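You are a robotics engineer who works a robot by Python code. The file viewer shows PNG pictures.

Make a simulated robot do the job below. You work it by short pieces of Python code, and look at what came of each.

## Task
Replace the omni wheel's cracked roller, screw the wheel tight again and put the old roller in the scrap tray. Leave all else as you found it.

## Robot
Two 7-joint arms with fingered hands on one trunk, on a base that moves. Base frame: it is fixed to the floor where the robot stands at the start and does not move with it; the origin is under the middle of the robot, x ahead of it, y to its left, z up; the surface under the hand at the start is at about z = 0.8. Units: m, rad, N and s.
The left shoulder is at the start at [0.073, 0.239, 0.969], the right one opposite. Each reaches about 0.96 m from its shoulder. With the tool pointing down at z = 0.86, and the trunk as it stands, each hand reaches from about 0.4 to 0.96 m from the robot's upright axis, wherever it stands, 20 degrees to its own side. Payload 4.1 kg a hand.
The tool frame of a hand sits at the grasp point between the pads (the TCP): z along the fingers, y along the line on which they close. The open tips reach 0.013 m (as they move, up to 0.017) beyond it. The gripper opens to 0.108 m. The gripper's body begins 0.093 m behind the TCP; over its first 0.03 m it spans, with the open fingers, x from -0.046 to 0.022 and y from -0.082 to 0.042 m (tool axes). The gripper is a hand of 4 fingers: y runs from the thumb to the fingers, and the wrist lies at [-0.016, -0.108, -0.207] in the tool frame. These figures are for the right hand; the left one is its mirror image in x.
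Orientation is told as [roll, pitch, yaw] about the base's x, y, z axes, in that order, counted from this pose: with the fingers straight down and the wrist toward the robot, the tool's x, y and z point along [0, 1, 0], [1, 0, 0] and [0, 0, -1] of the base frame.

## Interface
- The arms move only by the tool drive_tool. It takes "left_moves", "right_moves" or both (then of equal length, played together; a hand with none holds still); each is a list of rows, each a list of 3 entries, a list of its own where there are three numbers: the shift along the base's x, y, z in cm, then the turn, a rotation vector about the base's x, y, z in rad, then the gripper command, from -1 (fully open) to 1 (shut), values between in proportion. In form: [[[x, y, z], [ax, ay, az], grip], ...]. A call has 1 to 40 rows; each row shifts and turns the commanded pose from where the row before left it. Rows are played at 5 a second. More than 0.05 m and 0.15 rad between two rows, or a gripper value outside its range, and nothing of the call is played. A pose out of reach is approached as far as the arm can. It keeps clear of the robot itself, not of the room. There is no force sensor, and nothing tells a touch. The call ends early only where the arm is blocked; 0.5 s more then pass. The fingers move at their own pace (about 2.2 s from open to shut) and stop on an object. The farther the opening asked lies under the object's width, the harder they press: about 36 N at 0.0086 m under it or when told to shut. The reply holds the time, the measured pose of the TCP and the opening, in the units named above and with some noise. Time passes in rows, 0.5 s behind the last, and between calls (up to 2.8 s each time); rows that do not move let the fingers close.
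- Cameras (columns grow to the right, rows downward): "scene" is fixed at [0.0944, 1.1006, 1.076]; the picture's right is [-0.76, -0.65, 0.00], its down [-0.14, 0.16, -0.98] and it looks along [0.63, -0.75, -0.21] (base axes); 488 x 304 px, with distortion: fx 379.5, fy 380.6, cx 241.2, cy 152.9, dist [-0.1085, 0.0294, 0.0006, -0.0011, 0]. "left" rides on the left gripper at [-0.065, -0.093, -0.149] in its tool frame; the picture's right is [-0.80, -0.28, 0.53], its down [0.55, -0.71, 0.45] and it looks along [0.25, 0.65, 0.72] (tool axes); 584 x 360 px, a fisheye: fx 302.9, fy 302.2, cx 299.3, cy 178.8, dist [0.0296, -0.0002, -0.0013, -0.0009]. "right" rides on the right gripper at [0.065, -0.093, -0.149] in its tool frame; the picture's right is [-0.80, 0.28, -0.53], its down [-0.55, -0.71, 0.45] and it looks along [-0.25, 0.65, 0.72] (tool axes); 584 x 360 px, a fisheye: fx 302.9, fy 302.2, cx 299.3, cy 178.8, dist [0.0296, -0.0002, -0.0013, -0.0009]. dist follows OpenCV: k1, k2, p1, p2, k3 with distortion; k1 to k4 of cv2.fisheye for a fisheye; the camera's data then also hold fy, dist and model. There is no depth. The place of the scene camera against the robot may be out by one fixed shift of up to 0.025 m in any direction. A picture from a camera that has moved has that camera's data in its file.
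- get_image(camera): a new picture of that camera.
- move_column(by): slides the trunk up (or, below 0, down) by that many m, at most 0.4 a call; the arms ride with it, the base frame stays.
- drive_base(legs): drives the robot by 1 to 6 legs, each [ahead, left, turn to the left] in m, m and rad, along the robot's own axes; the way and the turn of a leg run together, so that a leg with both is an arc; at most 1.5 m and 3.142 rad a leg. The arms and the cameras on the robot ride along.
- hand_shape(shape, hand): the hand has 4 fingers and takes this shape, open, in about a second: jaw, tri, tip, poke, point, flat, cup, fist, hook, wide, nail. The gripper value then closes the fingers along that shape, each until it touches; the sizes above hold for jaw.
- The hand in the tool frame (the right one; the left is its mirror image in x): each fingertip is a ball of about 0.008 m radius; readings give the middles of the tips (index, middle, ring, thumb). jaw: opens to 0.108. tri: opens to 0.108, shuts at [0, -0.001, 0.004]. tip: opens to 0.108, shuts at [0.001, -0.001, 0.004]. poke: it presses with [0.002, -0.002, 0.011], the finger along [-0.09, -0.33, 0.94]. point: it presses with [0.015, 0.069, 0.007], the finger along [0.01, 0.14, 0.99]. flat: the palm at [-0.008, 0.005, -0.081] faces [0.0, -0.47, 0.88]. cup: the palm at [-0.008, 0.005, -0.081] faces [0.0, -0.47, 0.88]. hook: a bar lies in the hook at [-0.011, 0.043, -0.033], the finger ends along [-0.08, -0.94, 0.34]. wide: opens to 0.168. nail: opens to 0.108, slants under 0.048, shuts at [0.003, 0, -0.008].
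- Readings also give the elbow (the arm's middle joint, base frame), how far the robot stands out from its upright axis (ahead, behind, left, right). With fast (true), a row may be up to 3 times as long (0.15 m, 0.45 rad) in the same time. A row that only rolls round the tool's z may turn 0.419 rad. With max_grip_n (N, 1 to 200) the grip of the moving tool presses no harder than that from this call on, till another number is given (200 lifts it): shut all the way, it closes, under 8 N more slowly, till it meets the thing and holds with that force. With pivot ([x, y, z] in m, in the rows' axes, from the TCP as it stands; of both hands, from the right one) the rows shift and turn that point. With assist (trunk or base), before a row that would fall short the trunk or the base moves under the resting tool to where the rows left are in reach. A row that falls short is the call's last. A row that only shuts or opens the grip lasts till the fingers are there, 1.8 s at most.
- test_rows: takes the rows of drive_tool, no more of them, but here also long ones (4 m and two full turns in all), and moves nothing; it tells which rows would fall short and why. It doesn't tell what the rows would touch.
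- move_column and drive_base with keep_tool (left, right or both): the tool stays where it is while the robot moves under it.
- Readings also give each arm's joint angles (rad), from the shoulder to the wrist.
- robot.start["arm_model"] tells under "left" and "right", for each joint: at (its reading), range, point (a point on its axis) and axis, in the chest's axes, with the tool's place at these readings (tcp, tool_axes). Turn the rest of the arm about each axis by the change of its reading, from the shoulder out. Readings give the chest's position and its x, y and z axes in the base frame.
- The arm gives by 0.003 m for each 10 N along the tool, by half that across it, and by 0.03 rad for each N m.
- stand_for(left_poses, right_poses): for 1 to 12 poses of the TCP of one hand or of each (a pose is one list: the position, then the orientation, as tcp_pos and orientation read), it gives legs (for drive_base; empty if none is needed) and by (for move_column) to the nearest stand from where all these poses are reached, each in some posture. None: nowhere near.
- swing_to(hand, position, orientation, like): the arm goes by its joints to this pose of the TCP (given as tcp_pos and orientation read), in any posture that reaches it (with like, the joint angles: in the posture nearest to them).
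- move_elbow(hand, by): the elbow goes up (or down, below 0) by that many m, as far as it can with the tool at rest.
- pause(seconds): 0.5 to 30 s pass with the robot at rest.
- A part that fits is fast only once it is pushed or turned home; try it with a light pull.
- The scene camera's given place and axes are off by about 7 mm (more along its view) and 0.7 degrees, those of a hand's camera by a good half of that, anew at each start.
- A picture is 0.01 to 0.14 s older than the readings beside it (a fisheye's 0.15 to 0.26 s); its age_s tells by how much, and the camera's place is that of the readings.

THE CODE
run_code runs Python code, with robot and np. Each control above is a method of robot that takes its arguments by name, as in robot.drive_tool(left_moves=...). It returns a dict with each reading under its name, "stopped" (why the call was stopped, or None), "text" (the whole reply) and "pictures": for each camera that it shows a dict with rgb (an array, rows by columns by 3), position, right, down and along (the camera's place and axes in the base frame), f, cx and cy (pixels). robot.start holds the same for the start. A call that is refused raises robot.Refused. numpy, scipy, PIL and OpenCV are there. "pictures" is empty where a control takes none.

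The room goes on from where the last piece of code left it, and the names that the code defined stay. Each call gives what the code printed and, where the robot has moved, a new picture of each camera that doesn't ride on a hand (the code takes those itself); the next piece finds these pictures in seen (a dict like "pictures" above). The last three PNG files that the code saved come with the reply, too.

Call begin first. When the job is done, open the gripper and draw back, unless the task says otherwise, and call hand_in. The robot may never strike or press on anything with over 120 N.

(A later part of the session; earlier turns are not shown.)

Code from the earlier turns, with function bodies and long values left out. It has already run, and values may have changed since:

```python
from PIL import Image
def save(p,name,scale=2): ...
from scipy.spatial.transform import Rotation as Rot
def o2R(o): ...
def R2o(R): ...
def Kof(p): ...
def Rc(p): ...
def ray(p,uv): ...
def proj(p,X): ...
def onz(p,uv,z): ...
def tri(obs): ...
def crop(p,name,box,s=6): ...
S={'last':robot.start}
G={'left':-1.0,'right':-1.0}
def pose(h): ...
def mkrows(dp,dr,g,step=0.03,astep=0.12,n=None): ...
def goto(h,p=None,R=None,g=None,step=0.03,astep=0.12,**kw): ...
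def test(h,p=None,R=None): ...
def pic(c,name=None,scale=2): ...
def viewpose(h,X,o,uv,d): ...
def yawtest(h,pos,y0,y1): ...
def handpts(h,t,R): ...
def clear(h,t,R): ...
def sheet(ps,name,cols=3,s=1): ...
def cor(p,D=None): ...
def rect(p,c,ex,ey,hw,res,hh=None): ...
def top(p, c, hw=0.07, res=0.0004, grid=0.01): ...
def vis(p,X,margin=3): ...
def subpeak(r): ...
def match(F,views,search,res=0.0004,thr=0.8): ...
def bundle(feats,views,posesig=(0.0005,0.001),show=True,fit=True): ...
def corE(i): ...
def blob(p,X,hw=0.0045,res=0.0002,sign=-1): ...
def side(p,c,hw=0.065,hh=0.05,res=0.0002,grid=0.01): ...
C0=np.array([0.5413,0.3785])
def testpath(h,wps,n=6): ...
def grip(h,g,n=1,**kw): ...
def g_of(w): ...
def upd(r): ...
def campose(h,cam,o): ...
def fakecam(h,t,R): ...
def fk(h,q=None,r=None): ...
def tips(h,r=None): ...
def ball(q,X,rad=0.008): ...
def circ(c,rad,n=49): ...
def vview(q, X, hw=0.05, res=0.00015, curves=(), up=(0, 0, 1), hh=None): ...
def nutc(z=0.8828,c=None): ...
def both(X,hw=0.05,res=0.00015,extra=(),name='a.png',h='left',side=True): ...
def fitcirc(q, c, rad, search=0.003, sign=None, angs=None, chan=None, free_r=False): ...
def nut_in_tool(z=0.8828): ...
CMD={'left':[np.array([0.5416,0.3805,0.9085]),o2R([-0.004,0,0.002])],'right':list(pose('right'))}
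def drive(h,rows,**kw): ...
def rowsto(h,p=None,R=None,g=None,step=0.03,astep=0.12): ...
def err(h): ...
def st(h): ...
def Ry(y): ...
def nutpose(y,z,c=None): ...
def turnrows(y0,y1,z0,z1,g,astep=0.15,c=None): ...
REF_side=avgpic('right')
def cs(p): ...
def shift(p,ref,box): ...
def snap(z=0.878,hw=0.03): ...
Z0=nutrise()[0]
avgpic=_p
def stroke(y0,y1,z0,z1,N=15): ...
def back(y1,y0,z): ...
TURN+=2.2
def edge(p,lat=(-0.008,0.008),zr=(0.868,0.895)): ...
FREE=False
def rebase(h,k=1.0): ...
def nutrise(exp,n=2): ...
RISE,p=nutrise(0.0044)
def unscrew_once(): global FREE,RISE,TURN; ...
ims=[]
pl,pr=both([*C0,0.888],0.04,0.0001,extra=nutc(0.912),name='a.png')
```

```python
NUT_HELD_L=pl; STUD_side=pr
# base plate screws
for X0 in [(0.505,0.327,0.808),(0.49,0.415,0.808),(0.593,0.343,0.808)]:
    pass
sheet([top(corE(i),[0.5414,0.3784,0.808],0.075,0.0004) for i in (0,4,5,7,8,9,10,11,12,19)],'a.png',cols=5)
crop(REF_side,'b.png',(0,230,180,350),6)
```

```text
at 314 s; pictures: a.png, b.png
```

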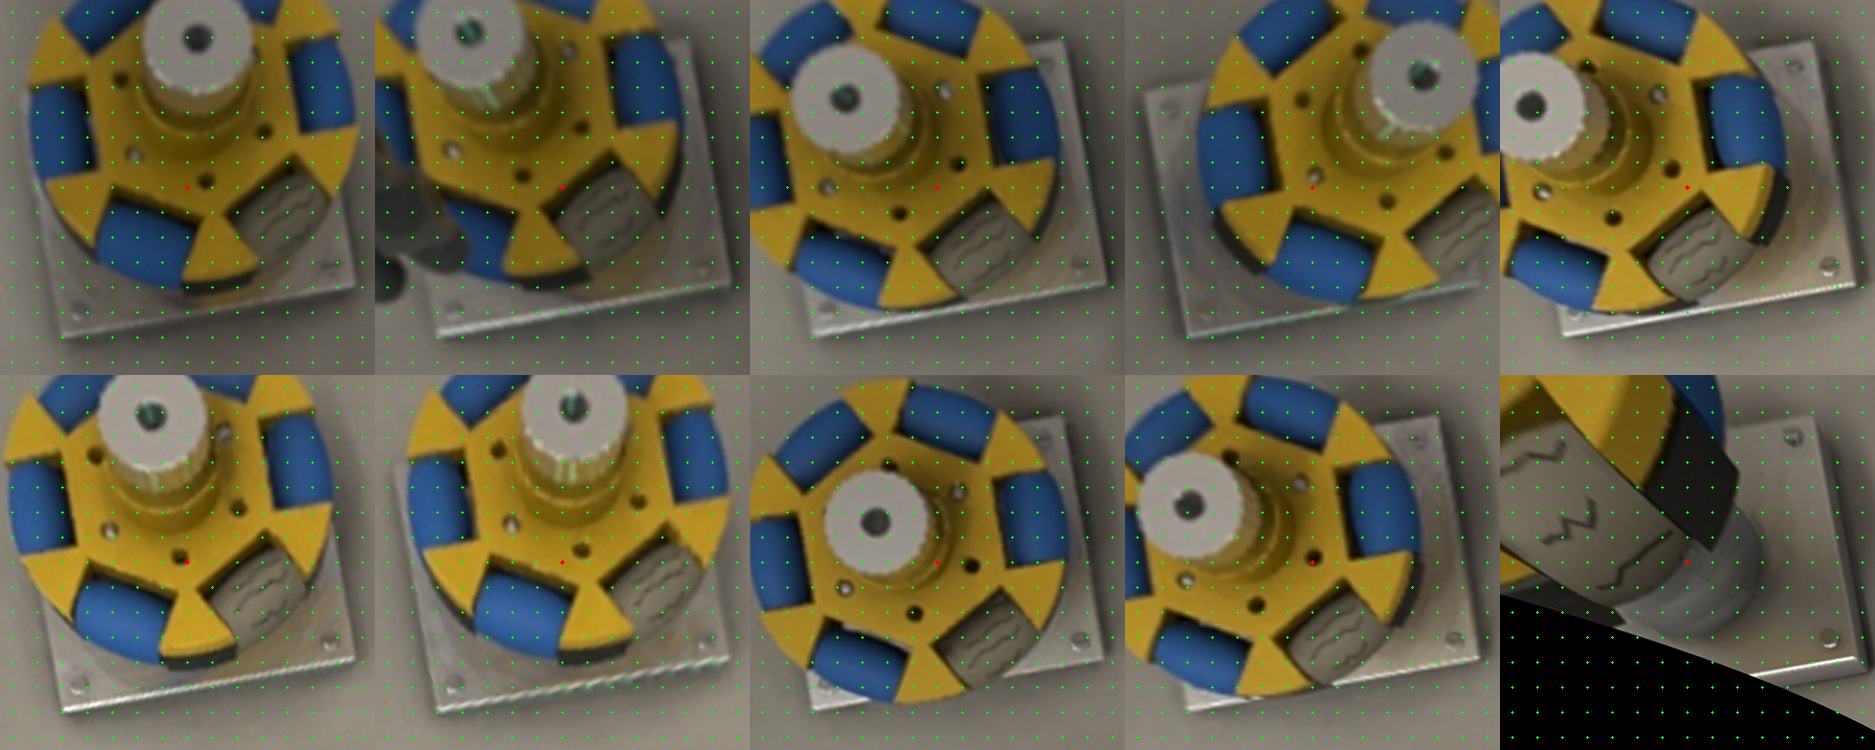

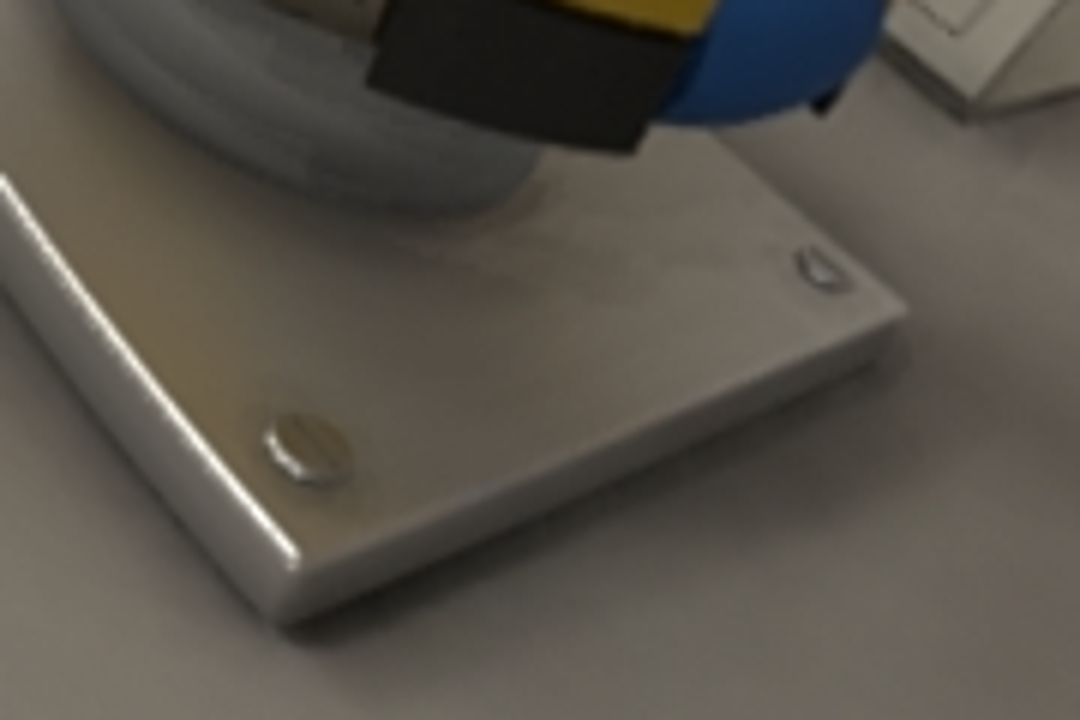

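```python
NP=np.array([0.48,0.53])
goto('left',*nutpose(-0.6,0.92))
goto('left',*nutpose(-0.4,0.92,NP),step=0.02)
goto('left',*nutpose(-0.4,0.83,NP),step=0.015)
for z in [0.820,0.817,0.815,0.814,0.813]:
    drive('left',rowsto('left',*nutpose(-0.4,z,NP),step=0.004)); upd(robot.pause(seconds=0.5)); st('left')
p=pic('left','left.png',2)
```

```text
left t 315.0 pos [0.5395, 0.3792, 0.919] ori [-0.001, 0.001, -0.599] open 0.023 err [-1.   0.6 -1. ] [-0.  1.  1.]
left t 317.5 pos [0.4783, 0.5315, 0.919] ori [0.0, 0.007, -0.404] open 0.0235 err [-0.9  1.6 -1. ] [ 3.  6. -4.]
left t 320.1 pos [0.4784, 0.5293, 0.8294] ori [0.0, 0.007, -0.404] open 0.0233 err [-0.8 -0.6 -0.6] [ 3.  6. -4.]
left t 321.8 pos [0.4789, 0.53, 0.8191] ori [0.0, 0.007, -0.404] open 0.0235 err [-0.3  0.1 -0.9] [ 3.  6. -4.]
left t 323.0 pos [0.4796, 0.5299, 0.8174] ori [0.0, 0.007, -0.404] open 0.0235 err [ 0.4 -0.   0.4] [ 3.  6. -4.]
left t 324.2 pos [0.4795, 0.5299, 0.8141] ori [0.0, 0.007, -0.404] open 0.0235 err [ 0.3 -0.  -0.9] [ 3.  6. -4.]
left t 325.4 pos [0.4775, 0.531, 0.8144] ori [-0.001, 0.008, -0.405] open 0.023 err [-1.7  1.1  0.4] [ 2.  8. -5.]
left t 326.6 pos [0.4777, 0.5309, 0.8142] ori [-0.001, 0.008, -0.405] open 0.0242 err [-1.5  1.   1.2] [ 2.  8. -5.]
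at 327 s; pictures: scene, left.png
```

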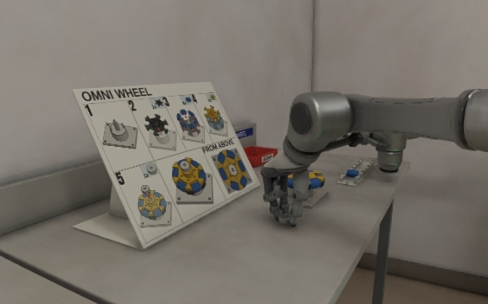

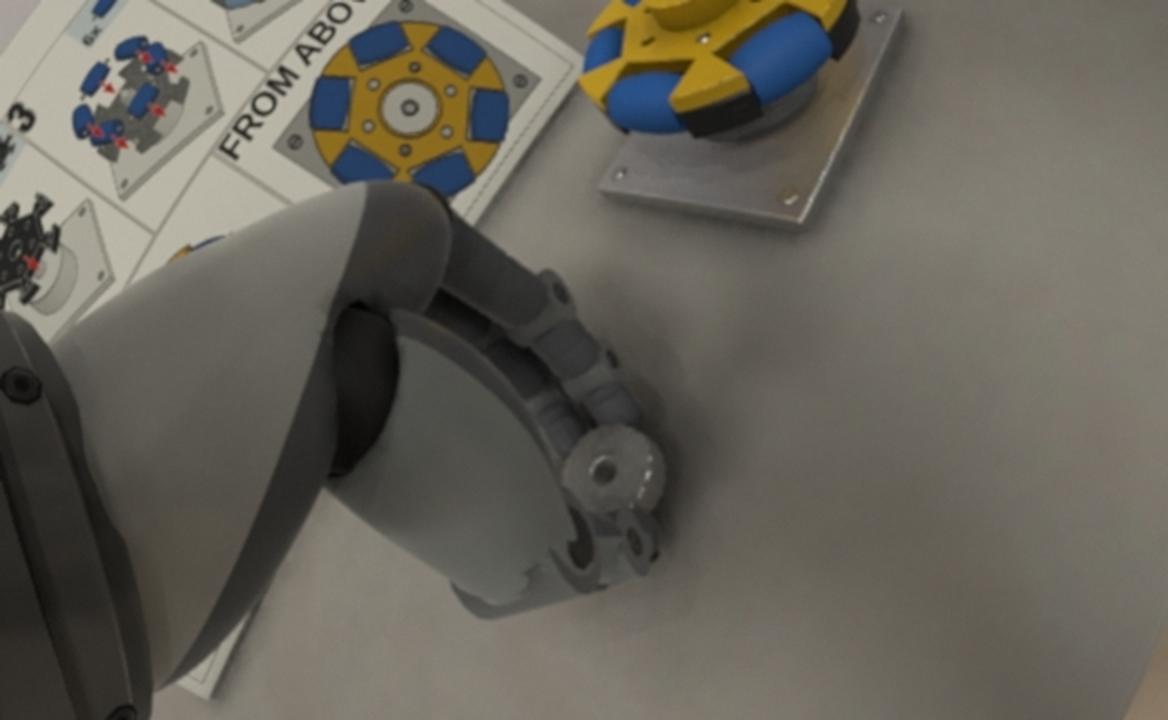

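```python
drive('left',rowsto('left',*nutpose(-0.4,0.8142,NP)))
for w in [0.028,0.034,0.05]: grip('left',g_of(w),2)
upd(robot.pause(seconds=0.5)); st('left')
NUT_REL_POSE=pose('left'); NUT_REL_PIC=pic('left')
goto('left',*nutpose(-0.4,0.86,NP),step=0.012); upd(robot.pause(seconds=0.5))
p=pic('left'); print(fitcirc(cor(NUT_REL_PIC),[*NP,0.8142],0.004,0.004,sign=1),fitcirc(cor(p),[*NP,0.8142],0.004,0.004,sign=1))
sheet([vview(cor(q),[*NP,0.81],0.04,0.00012,nutc(0.8142,NP)) for q in (NUT_REL_PIC,p)],'a.png',cols=2)
```

```text
left t 331.4 pos [0.4778, 0.5298, 0.8141] ori [-0.001, 0.008, -0.405] open 0.0485 err [-1.4 -0.1 -0.1] [ 2.  8. -5.]
left t 332.5 pos [0.4779, 0.5294, 0.8598] ori [-0.001, 0.008, -0.405] open 0.0485 err [-1.3 -0.5 -0.2] [ 2.  8. -5.]
(array([0.4767, 0.5304, 0.8142]), 0.004, np.float64(0.5027836784852838)) (array([0.4756, 0.5288, 0.8142]), 0.004, np.float64(0.6224636558281822))
at 333 s; pictures: scene, a.png
```

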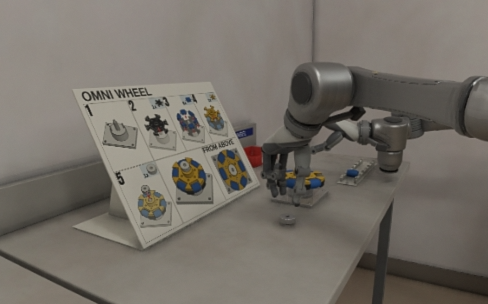

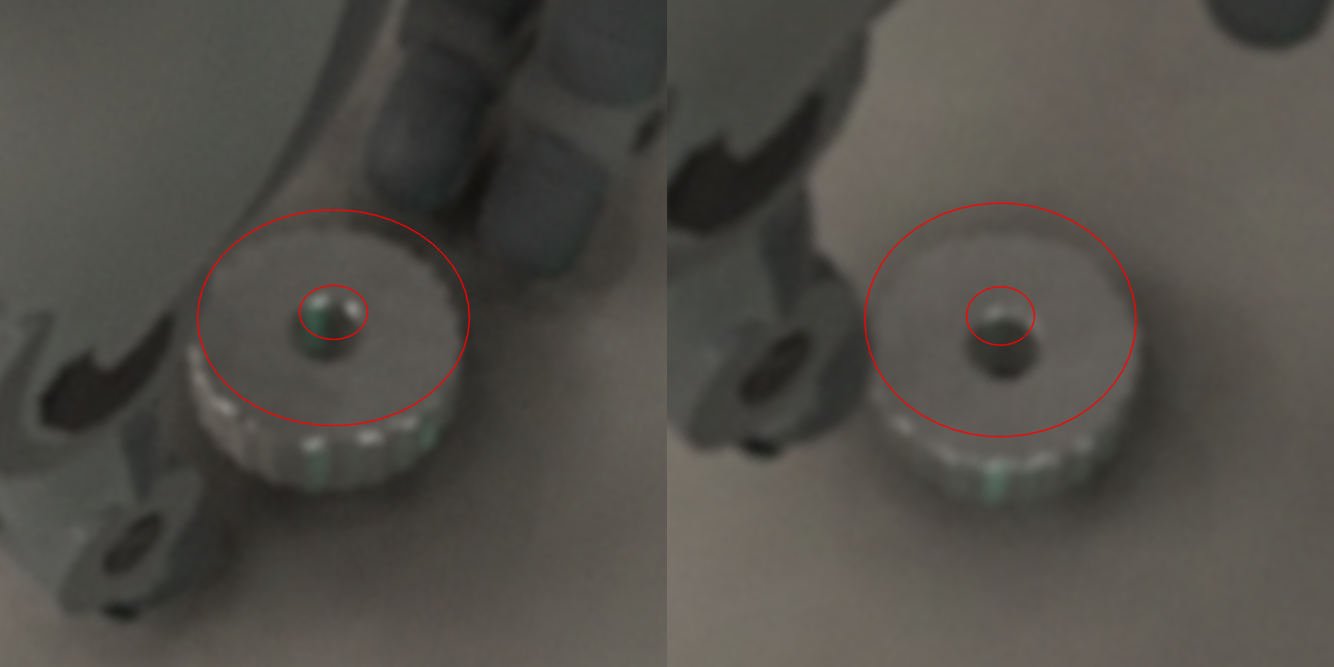

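```python
NP=np.array([0.4765,0.530])
goto('left',*nutpose(-0.4,0.915,NP),g=g_of(0.054))
goto('left',*nutpose(0.0,0.915),step=0.025); upd(robot.pause(seconds=0.5)); rebase('left',0.6)
goto('left',*nutpose(0.0,0.885),step=0.01)
upd(robot.pause(seconds=0.5)); PRE_PLATE=avgpic('left',3)
rebase('left',0.5)
goto('left',*nutpose(0.0,0.8695),step=0.005); upd(robot.pause(seconds=0.5)); st('left'); print(S['last']['left_fingertips'])
def bossc(dz=0): return [(circ([*C0,0.867+dz],0.0177),(255,0,0))]
both([*C0,0.865],0.05,0.000125,extra=bossc(),name='a.png');
```

```text
left t 333.9 pos [0.4757, 0.5314, 0.9136] ori [0.001, 0.003, -0.403] open 0.0521 err [ 0.   1.5 -1.4] [ 2.  2. -3.]
left t 335.7 pos [0.5405, 0.3777, 0.9131] ori [0.001, 0.003, -0.007] open 0.0523 err [-0.1 -0.4 -1.9] [ 1.  3. -7.]
left t 337.2 pos [0.5403, 0.3766, 0.8835] ori [0.0, 0.001, -0.001] open 0.0523 err [-0.3 -1.5 -1.5] [ 0.  1. -1.]
left t 338.7 pos [0.5395, 0.3781, 0.8704] ori [-0.002, 0.001, -0.001] open 0.0523 err [-1.1  0.   0.9] [-2.  1. -1.]
left t 339.2 pos [0.5397, 0.3781, 0.8705] ori [-0.002, 0.001, -0.001] open 0.0523 err [-0.9  0.   1. ] [-2.  1. -1.]
[[-0.0091, 0.0337, 0.0045], [0.0089, 0.0336, 0.0051], [0.0268, -0.0065, -0.0588], [0.0031, -0.0349, 0.0025]]
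at 339 s; pictures: scene, a.png
```

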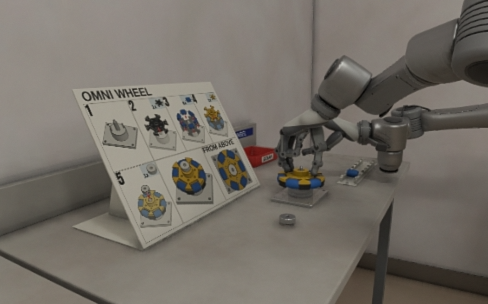

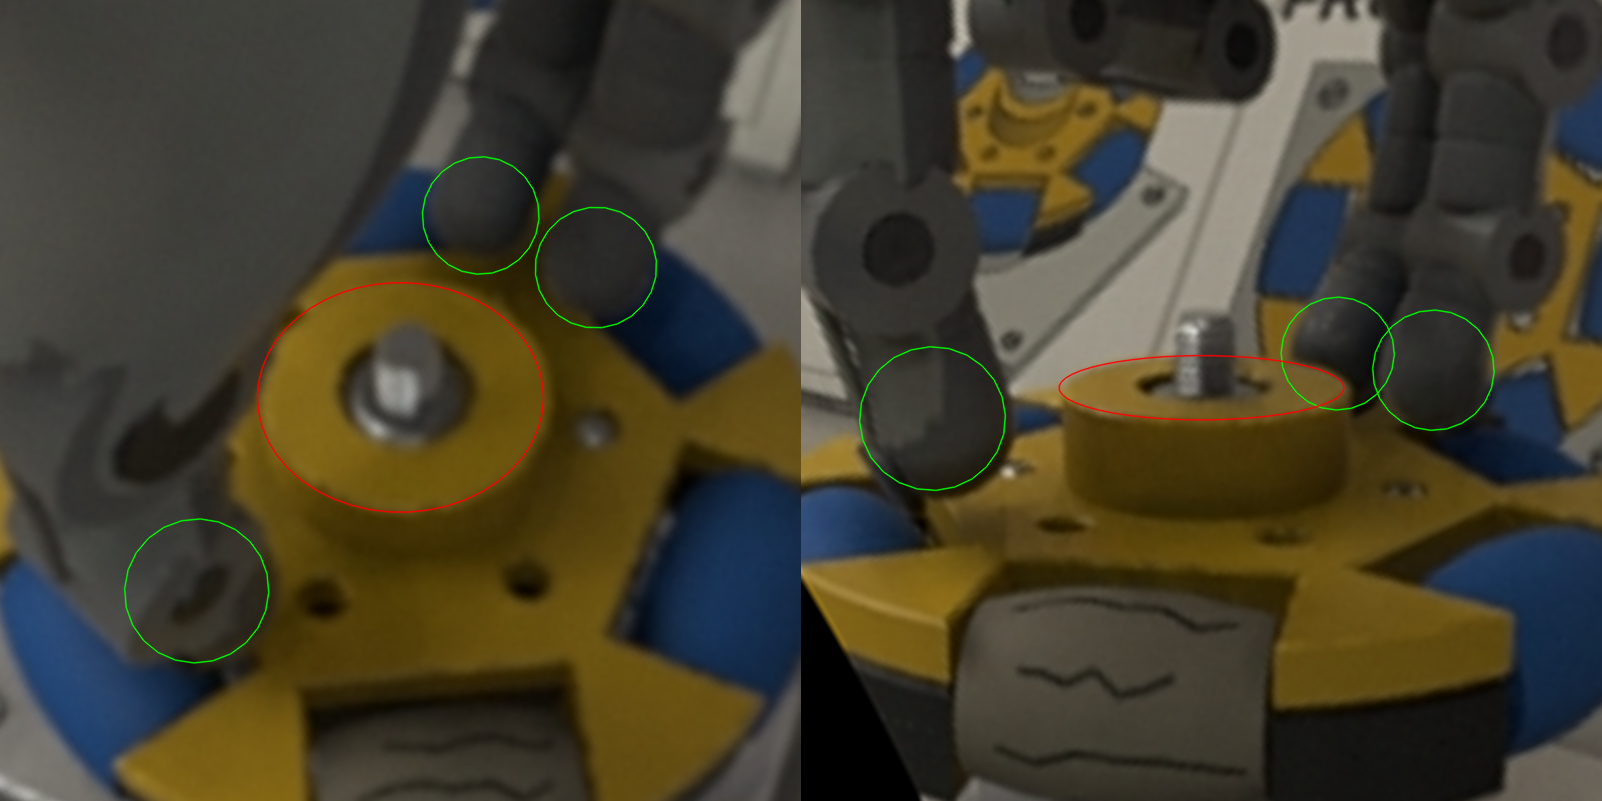

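```python
drive('left',mkrows([0.0015,0,-0.0022],[0,0,0],G['left'],n=2)); upd(robot.pause(seconds=0.5)); st('left')
PL_OPEN=avgpic('left',3); PS_OPEN=avgpic('right',3)
r=grip('left',1.0,1,max_grip_n=18); r=upd(robot.pause(seconds=1.0)); st('left'); print(r['left_fingertips'])
PL_GRIP=avgpic('left',3); PS_GRIP=avgpic('right',3); PLATE_CMD=[CMD['left'][0].copy(),CMD['left'][1].copy()]; PLATE_POSE=pose('left')
both([*C0,0.865],0.05,0.000125,extra=bossc(),name='a.png');
```

```text
left t 340.3 pos [0.541, 0.3774, 0.8692] ori [-0.002, -0.001, -0.001] open 0.0523 err [-1.1 -0.7  1.9] [-2. -1. -1.]
left t 342.8 pos [0.5417, 0.3783, 0.874] ori [-0.003, -0.006, 0.0] open 0.0198 err [-0.4  0.2  6.7] [-3. -6. -0.]
[[-0.0094, 0.0144, 0.0025], [0.0088, 0.0174, 0.0038], [0.0271, -0.0054, -0.0689], [0.0, -0.0149, 0.002]]
at 343 s; pictures: scene, a.png
```

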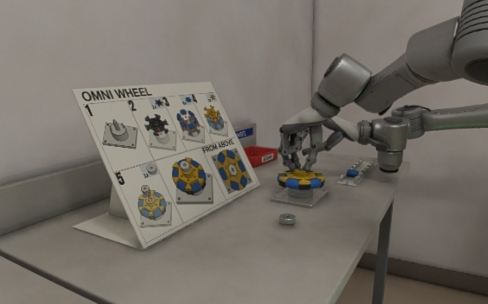

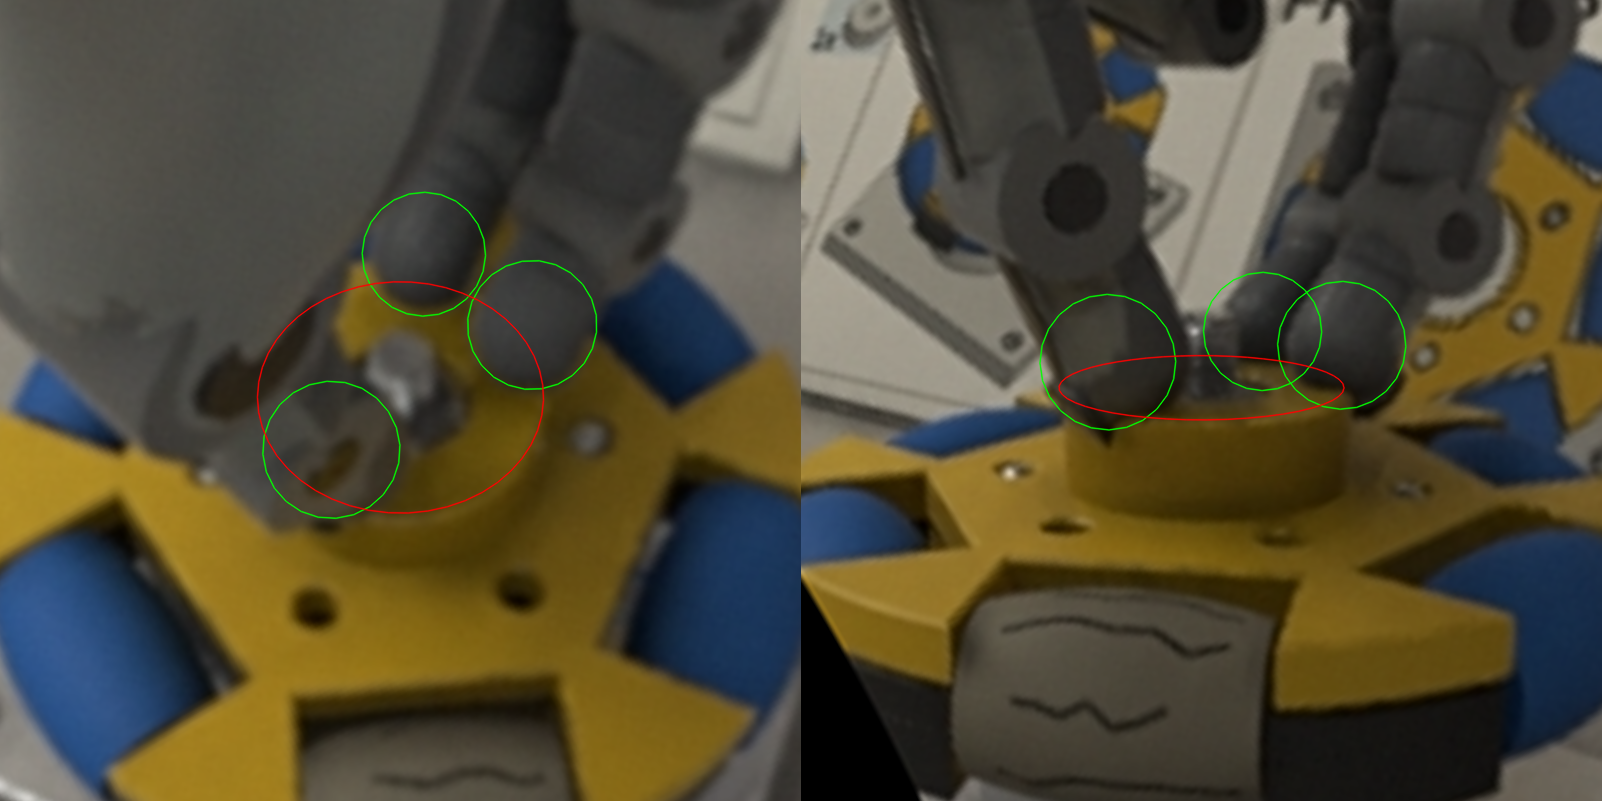

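```python
drive('left',mkrows([0,0,0.007],[0,0,0],1.0,n=2))
drive('left',mkrows([0,0,0.008],[0,0,0],g_of(0.03),n=2))
grip('left',g_of(0.054),2); upd(robot.pause(seconds=0.5)); st('left')
p=avgpic('right',3)
sheet([vview(cs(q),[*C0,0.862],0.055,0.000125,bossc(),hh=0.03) for q in (PS_OPEN,p)],'a.png',cols=1,s=1.3)
```

```text
left t 346.3 pos [0.5413, 0.3788, 0.8842] ori [-0.004, 0.0, 0.0] open 0.052 err [-0.8  0.7  1.9] [-4.  0. -0.]
at 346 s; pictures: scene, a.png
```

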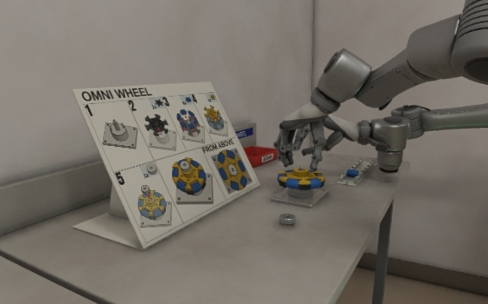

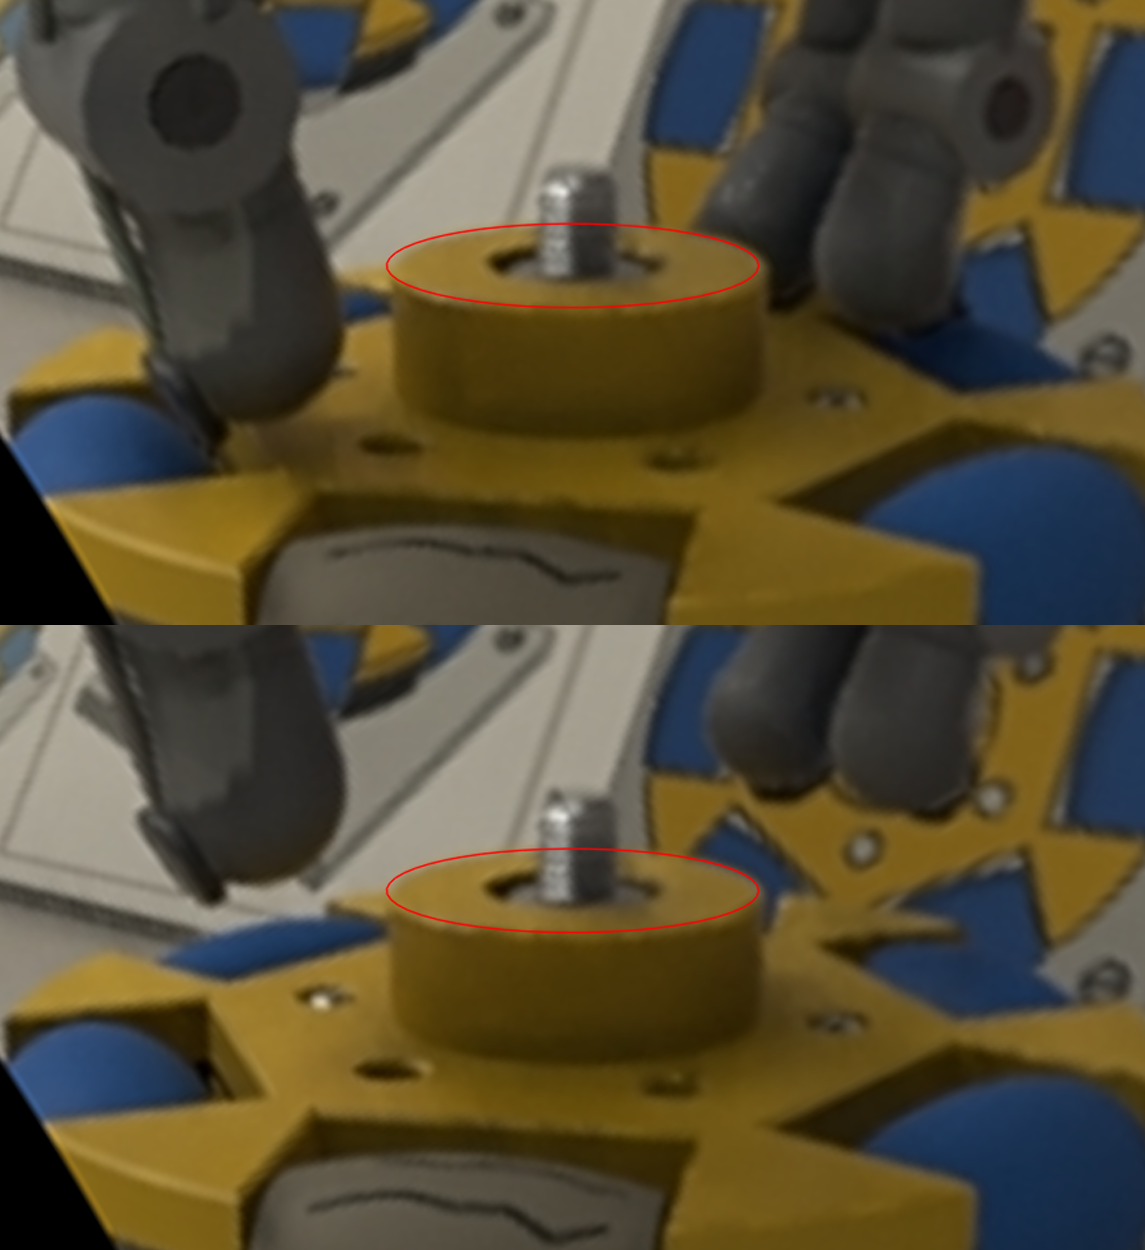

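```python
CMD['left'][0]+=np.array([-0.0009,0,0.0019])
grip('left',g_of(0.046),2)
t,R=nutpose(0,0.872); t[0]+=0.0005
goto('left',t,o2R([0,-0.01,0]),step=0.005)
ims=[]
for z in [0.869,0.8675,0.8665,0.8655,0.8645]:
    t[2]=z; drive('left',rowsto('left',t)); upd(robot.pause(seconds=0.5)); st('left')
    ims.append(vview(cs(avgpic('right',2)),[*C0,0.862],0.045,0.000125,bossc(),hh=0.02))
print(S['last']['left_fingertips'])
sheet(ims,'a.png',cols=2,s=1.2)
```

```text
left t 348.0 pos [0.5425, 0.3772, 0.8705] ori [0.002, -0.003, 0.001] open 0.0451 err [ 1.4 -0.9 -1.5] [2. 7. 1.]
left t 349.1 pos [0.5413, 0.378, 0.8684] ori [0.002, -0.003, 0.001] open 0.0449 err [ 0.2 -0.1 -0.6] [2. 7. 1.]
left t 350.0 pos [0.5417, 0.3782, 0.8682] ori [0.002, -0.003, 0.001] open 0.0451 err [0.6 0.1 0.7] [2. 7. 1.]
left t 351.1 pos [0.5418, 0.3778, 0.8685] ori [0.002, -0.003, 0.001] open 0.0454 err [ 0.7 -0.3  2. ] [2. 7. 1.]
left t 352.3 pos [0.5415, 0.3779, 0.8678] ori [0.002, -0.003, 0.001] open 0.0461 err [ 0.4 -0.2  2.3] [2. 7. 1.]
left t 353.3 pos [0.5408, 0.3778, 0.868] ori [0.002, -0.002, 0.001] open 0.0447 err [-0.3 -0.3  3.5] [2. 8. 1.]
[[-0.009, 0.0304, 0.0052], [0.0091, 0.0313, 0.0036], [0.0272, -0.0078, -0.0603], [0.0026, -0.0303, 0.0028]]
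at 353 s; pictures: scene, a.png
```

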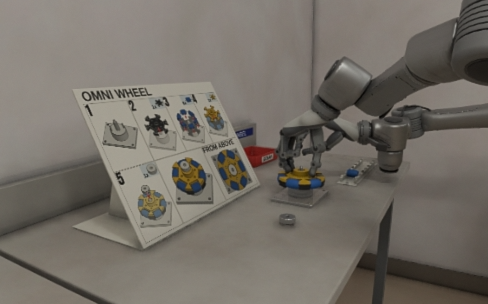

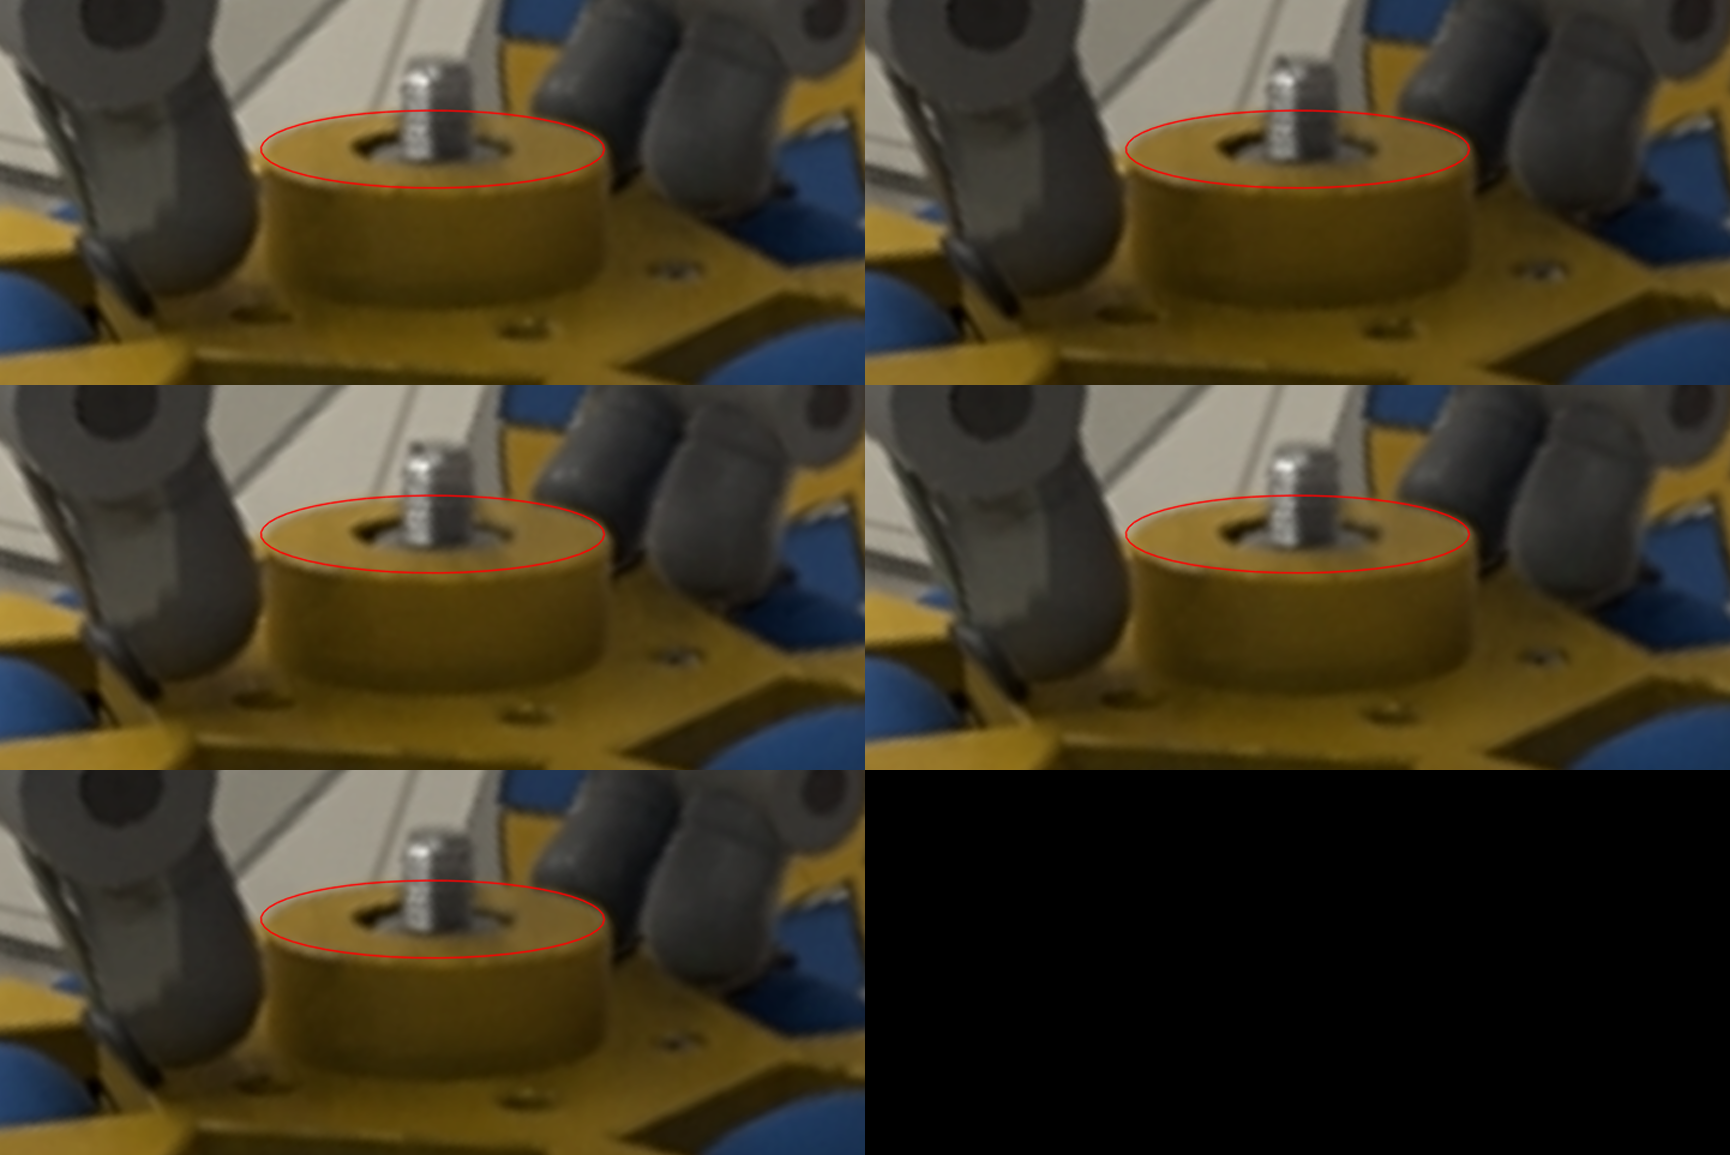

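```python
t[2]=0.8672; drive('left',rowsto('left',t)); upd(robot.pause(seconds=0.5)); st('left')
PL_OPEN=avgpic('left',3); PS_OPEN=avgpic('right',3)
r=grip('left',1.0,1,max_grip_n=6); st('left'); print(r['left_fingertips'])
r=upd(robot.pause(seconds=1.5)); st('left'); print(r['left_fingertips'])
PL_GRIP=avgpic('left',3); PS_GRIP=avgpic('right',3); PLATE_CMD=[CMD['left'][0].copy(),CMD['left'][1].copy()]; PLATE_POSE=pose('left')
both([*C0,0.865],0.05,0.000125,extra=bossc(),name='a.png');
```

```text
left t 354.4 pos [0.5415, 0.3777, 0.8678] ori [0.002, -0.003, 0.001] open 0.0462 err [ 0.4 -0.4  0.6] [2. 7. 1.]
left t 355.1 pos [0.541, 0.3779, 0.868] ori [0.002, -0.003, 0.001] open 0.0389 err [-0.1 -0.2  0.8] [2. 7. 1.]
[[-0.01, 0.0273, 0.0034], [0.0091, 0.0224, 0.004], [0.0272, -0.0078, -0.0603], [0.0024, -0.0276, 0.0028]]
left t 356.6 pos [0.5413, 0.378, 0.8678] ori [0.002, -0.005, 0.002] open 0.0279 err [ 0.2 -0.1  0.6] [2. 5. 2.]
[[-0.0081, 0.0231, 0.0038], [0.0087, 0.0193, 0.0037], [0.0273, -0.0066, -0.0689], [0.0016, -0.0216, 0.0026]]
at 357 s; pictures: scene, a.png
```

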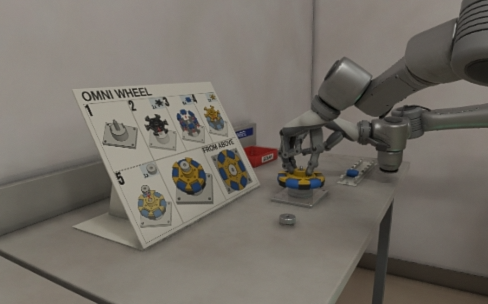

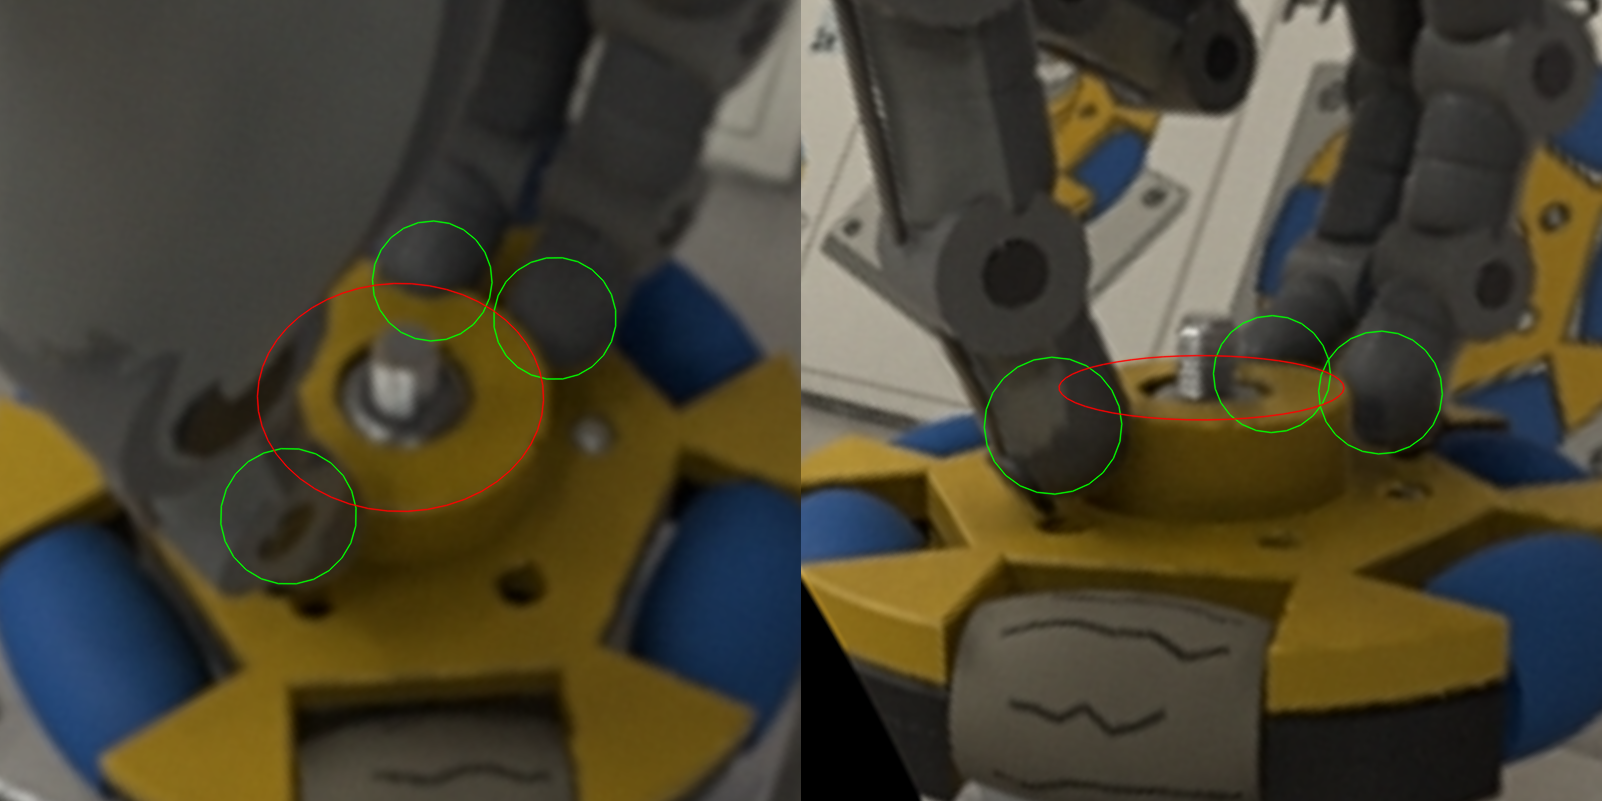

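```python
r=upd(robot.pause(seconds=2)); st('left'); print(r['left_fingertips'])
ims=[vview(cs(pic('right')),[*C0,0.86],0.06,0.00015,bossc(),hh=0.03)]
for dz in [0.002,0.002]:
    r=drive('left',mkrows([0,0,dz],[0,0,0],1.0,n=2)); r=upd(robot.pause(seconds=0.5)); st('left'); print(r['left_fingertips'])
    ims.append(vview(cs(pic('right')),[*C0,0.86],0.06,0.00015,bossc(),hh=0.03))
sheet(ims,'a.png',cols=2)
```

```text
left t 358.6 pos [0.5413, 0.3781, 0.8679] ori [0.004, -0.007, 0.002] open 0.027 err [0.2 0.  0.7] [4. 3. 2.]
[[-0.0086, 0.0211, 0.0045], [0.0087, 0.0193, 0.0037], [0.0272, -0.0032, -0.0707], [0.0016, -0.0216, 0.0026]]
left t 359.9 pos [0.5414, 0.3782, 0.8684] ori [0.003, -0.008, 0.003] open 0.0279 err [ 0.3  0.1 -0.8] [3. 2. 3.]
[[-0.0092, 0.0224, 0.003], [0.0096, 0.0189, 0.005], [0.0272, -0.0032, -0.0707], [0.0009, -0.0218, 0.0031]]
left t 361.3 pos [0.5413, 0.3778, 0.8694] ori [0.003, -0.007, 0.002] open 0.0268 err [ 0.2 -0.3 -1.8] [3. 3. 2.]
[[-0.0092, 0.0224, 0.003], [0.0096, 0.0189, 0.005], [0.0272, -0.0032, -0.0707], [0.0011, -0.0208, 0.0029]]
at 361 s; pictures: scene, a.png
```

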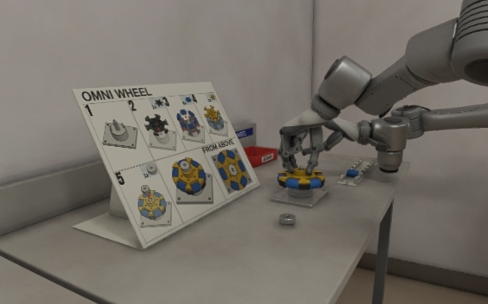

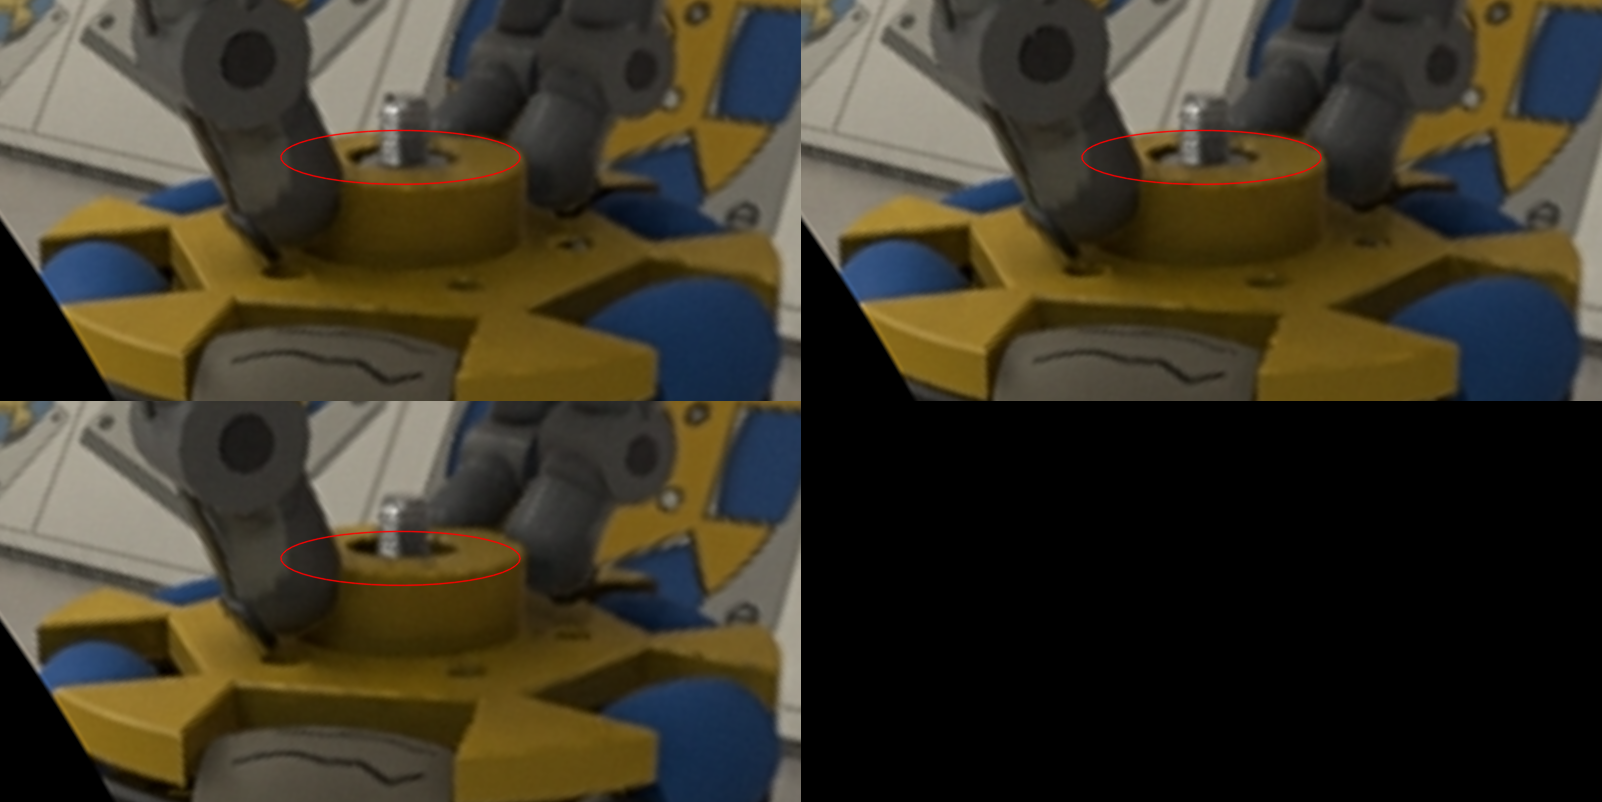

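```python
LIFT=[]
ims=[]
for dz in [0.004,0.006,0.01,0.016]:
    r=drive('left',mkrows([0,0,dz],[0,0,0],1.0,step=0.002)); r=upd(robot.pause(seconds=0.5)); st('left'); print(r['left_fingertips'])
    a,b=avgpic('left',2),avgpic('right',2); LIFT.append((a,b,pose('left')))
    ims.append(vview(cs(b),[*C0,0.868],0.065,0.00015,[],hh=0.045))
    if r['left_opening']<0.022: break
sheet(ims,'a.png',cols=2)
save(a,'left.png',2)
```

```text
left t 362.7 pos [0.5421, 0.378, 0.874] ori [0.003, -0.007, 0.002] open 0.0269 err [ 1.  -0.1 -1.2] [3. 3. 2.]
[[-0.0088, 0.022, 0.0043], [0.0096, 0.0189, 0.005], [0.0272, -0.0032, -0.0707], [0.0011, -0.0208, 0.0029]]
left t 364.3 pos [0.542, 0.3793, 0.8793] ori [0.003, -0.007, 0.002] open 0.0265 err [ 0.9  1.2 -1.9] [3. 3. 2.]
[[-0.0088, 0.022, 0.0043], [0.0089, 0.0185, 0.0051], [0.0272, -0.0032, -0.0707], [0.0013, -0.0213, 0.0026]]
left t 366.1 pos [0.542, 0.3784, 0.891] ori [0.003, -0.007, 0.002] open 0.027 err [ 0.9  0.3 -0.2] [3. 3. 2.]
[[-0.0088, 0.022, 0.0043], [0.0089, 0.0185, 0.0051], [0.0272, -0.0032, -0.0707], [0.0021, -0.0211, 0.0026]]
left t 368.5 pos [0.5404, 0.3793, 0.9053] ori [0.003, -0.007, 0.002] open 0.027 err [-0.7  1.2 -1.9] [3. 3. 2.]
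[[-0.0088, 0.022, 0.0043], [0.0089, 0.0185, 0.0051], [0.0272, -0.0032, -0.0707], [0.0021, -0.0211, 0.0026]]
at 369 s; pictures: scene, a.png, left.png
```

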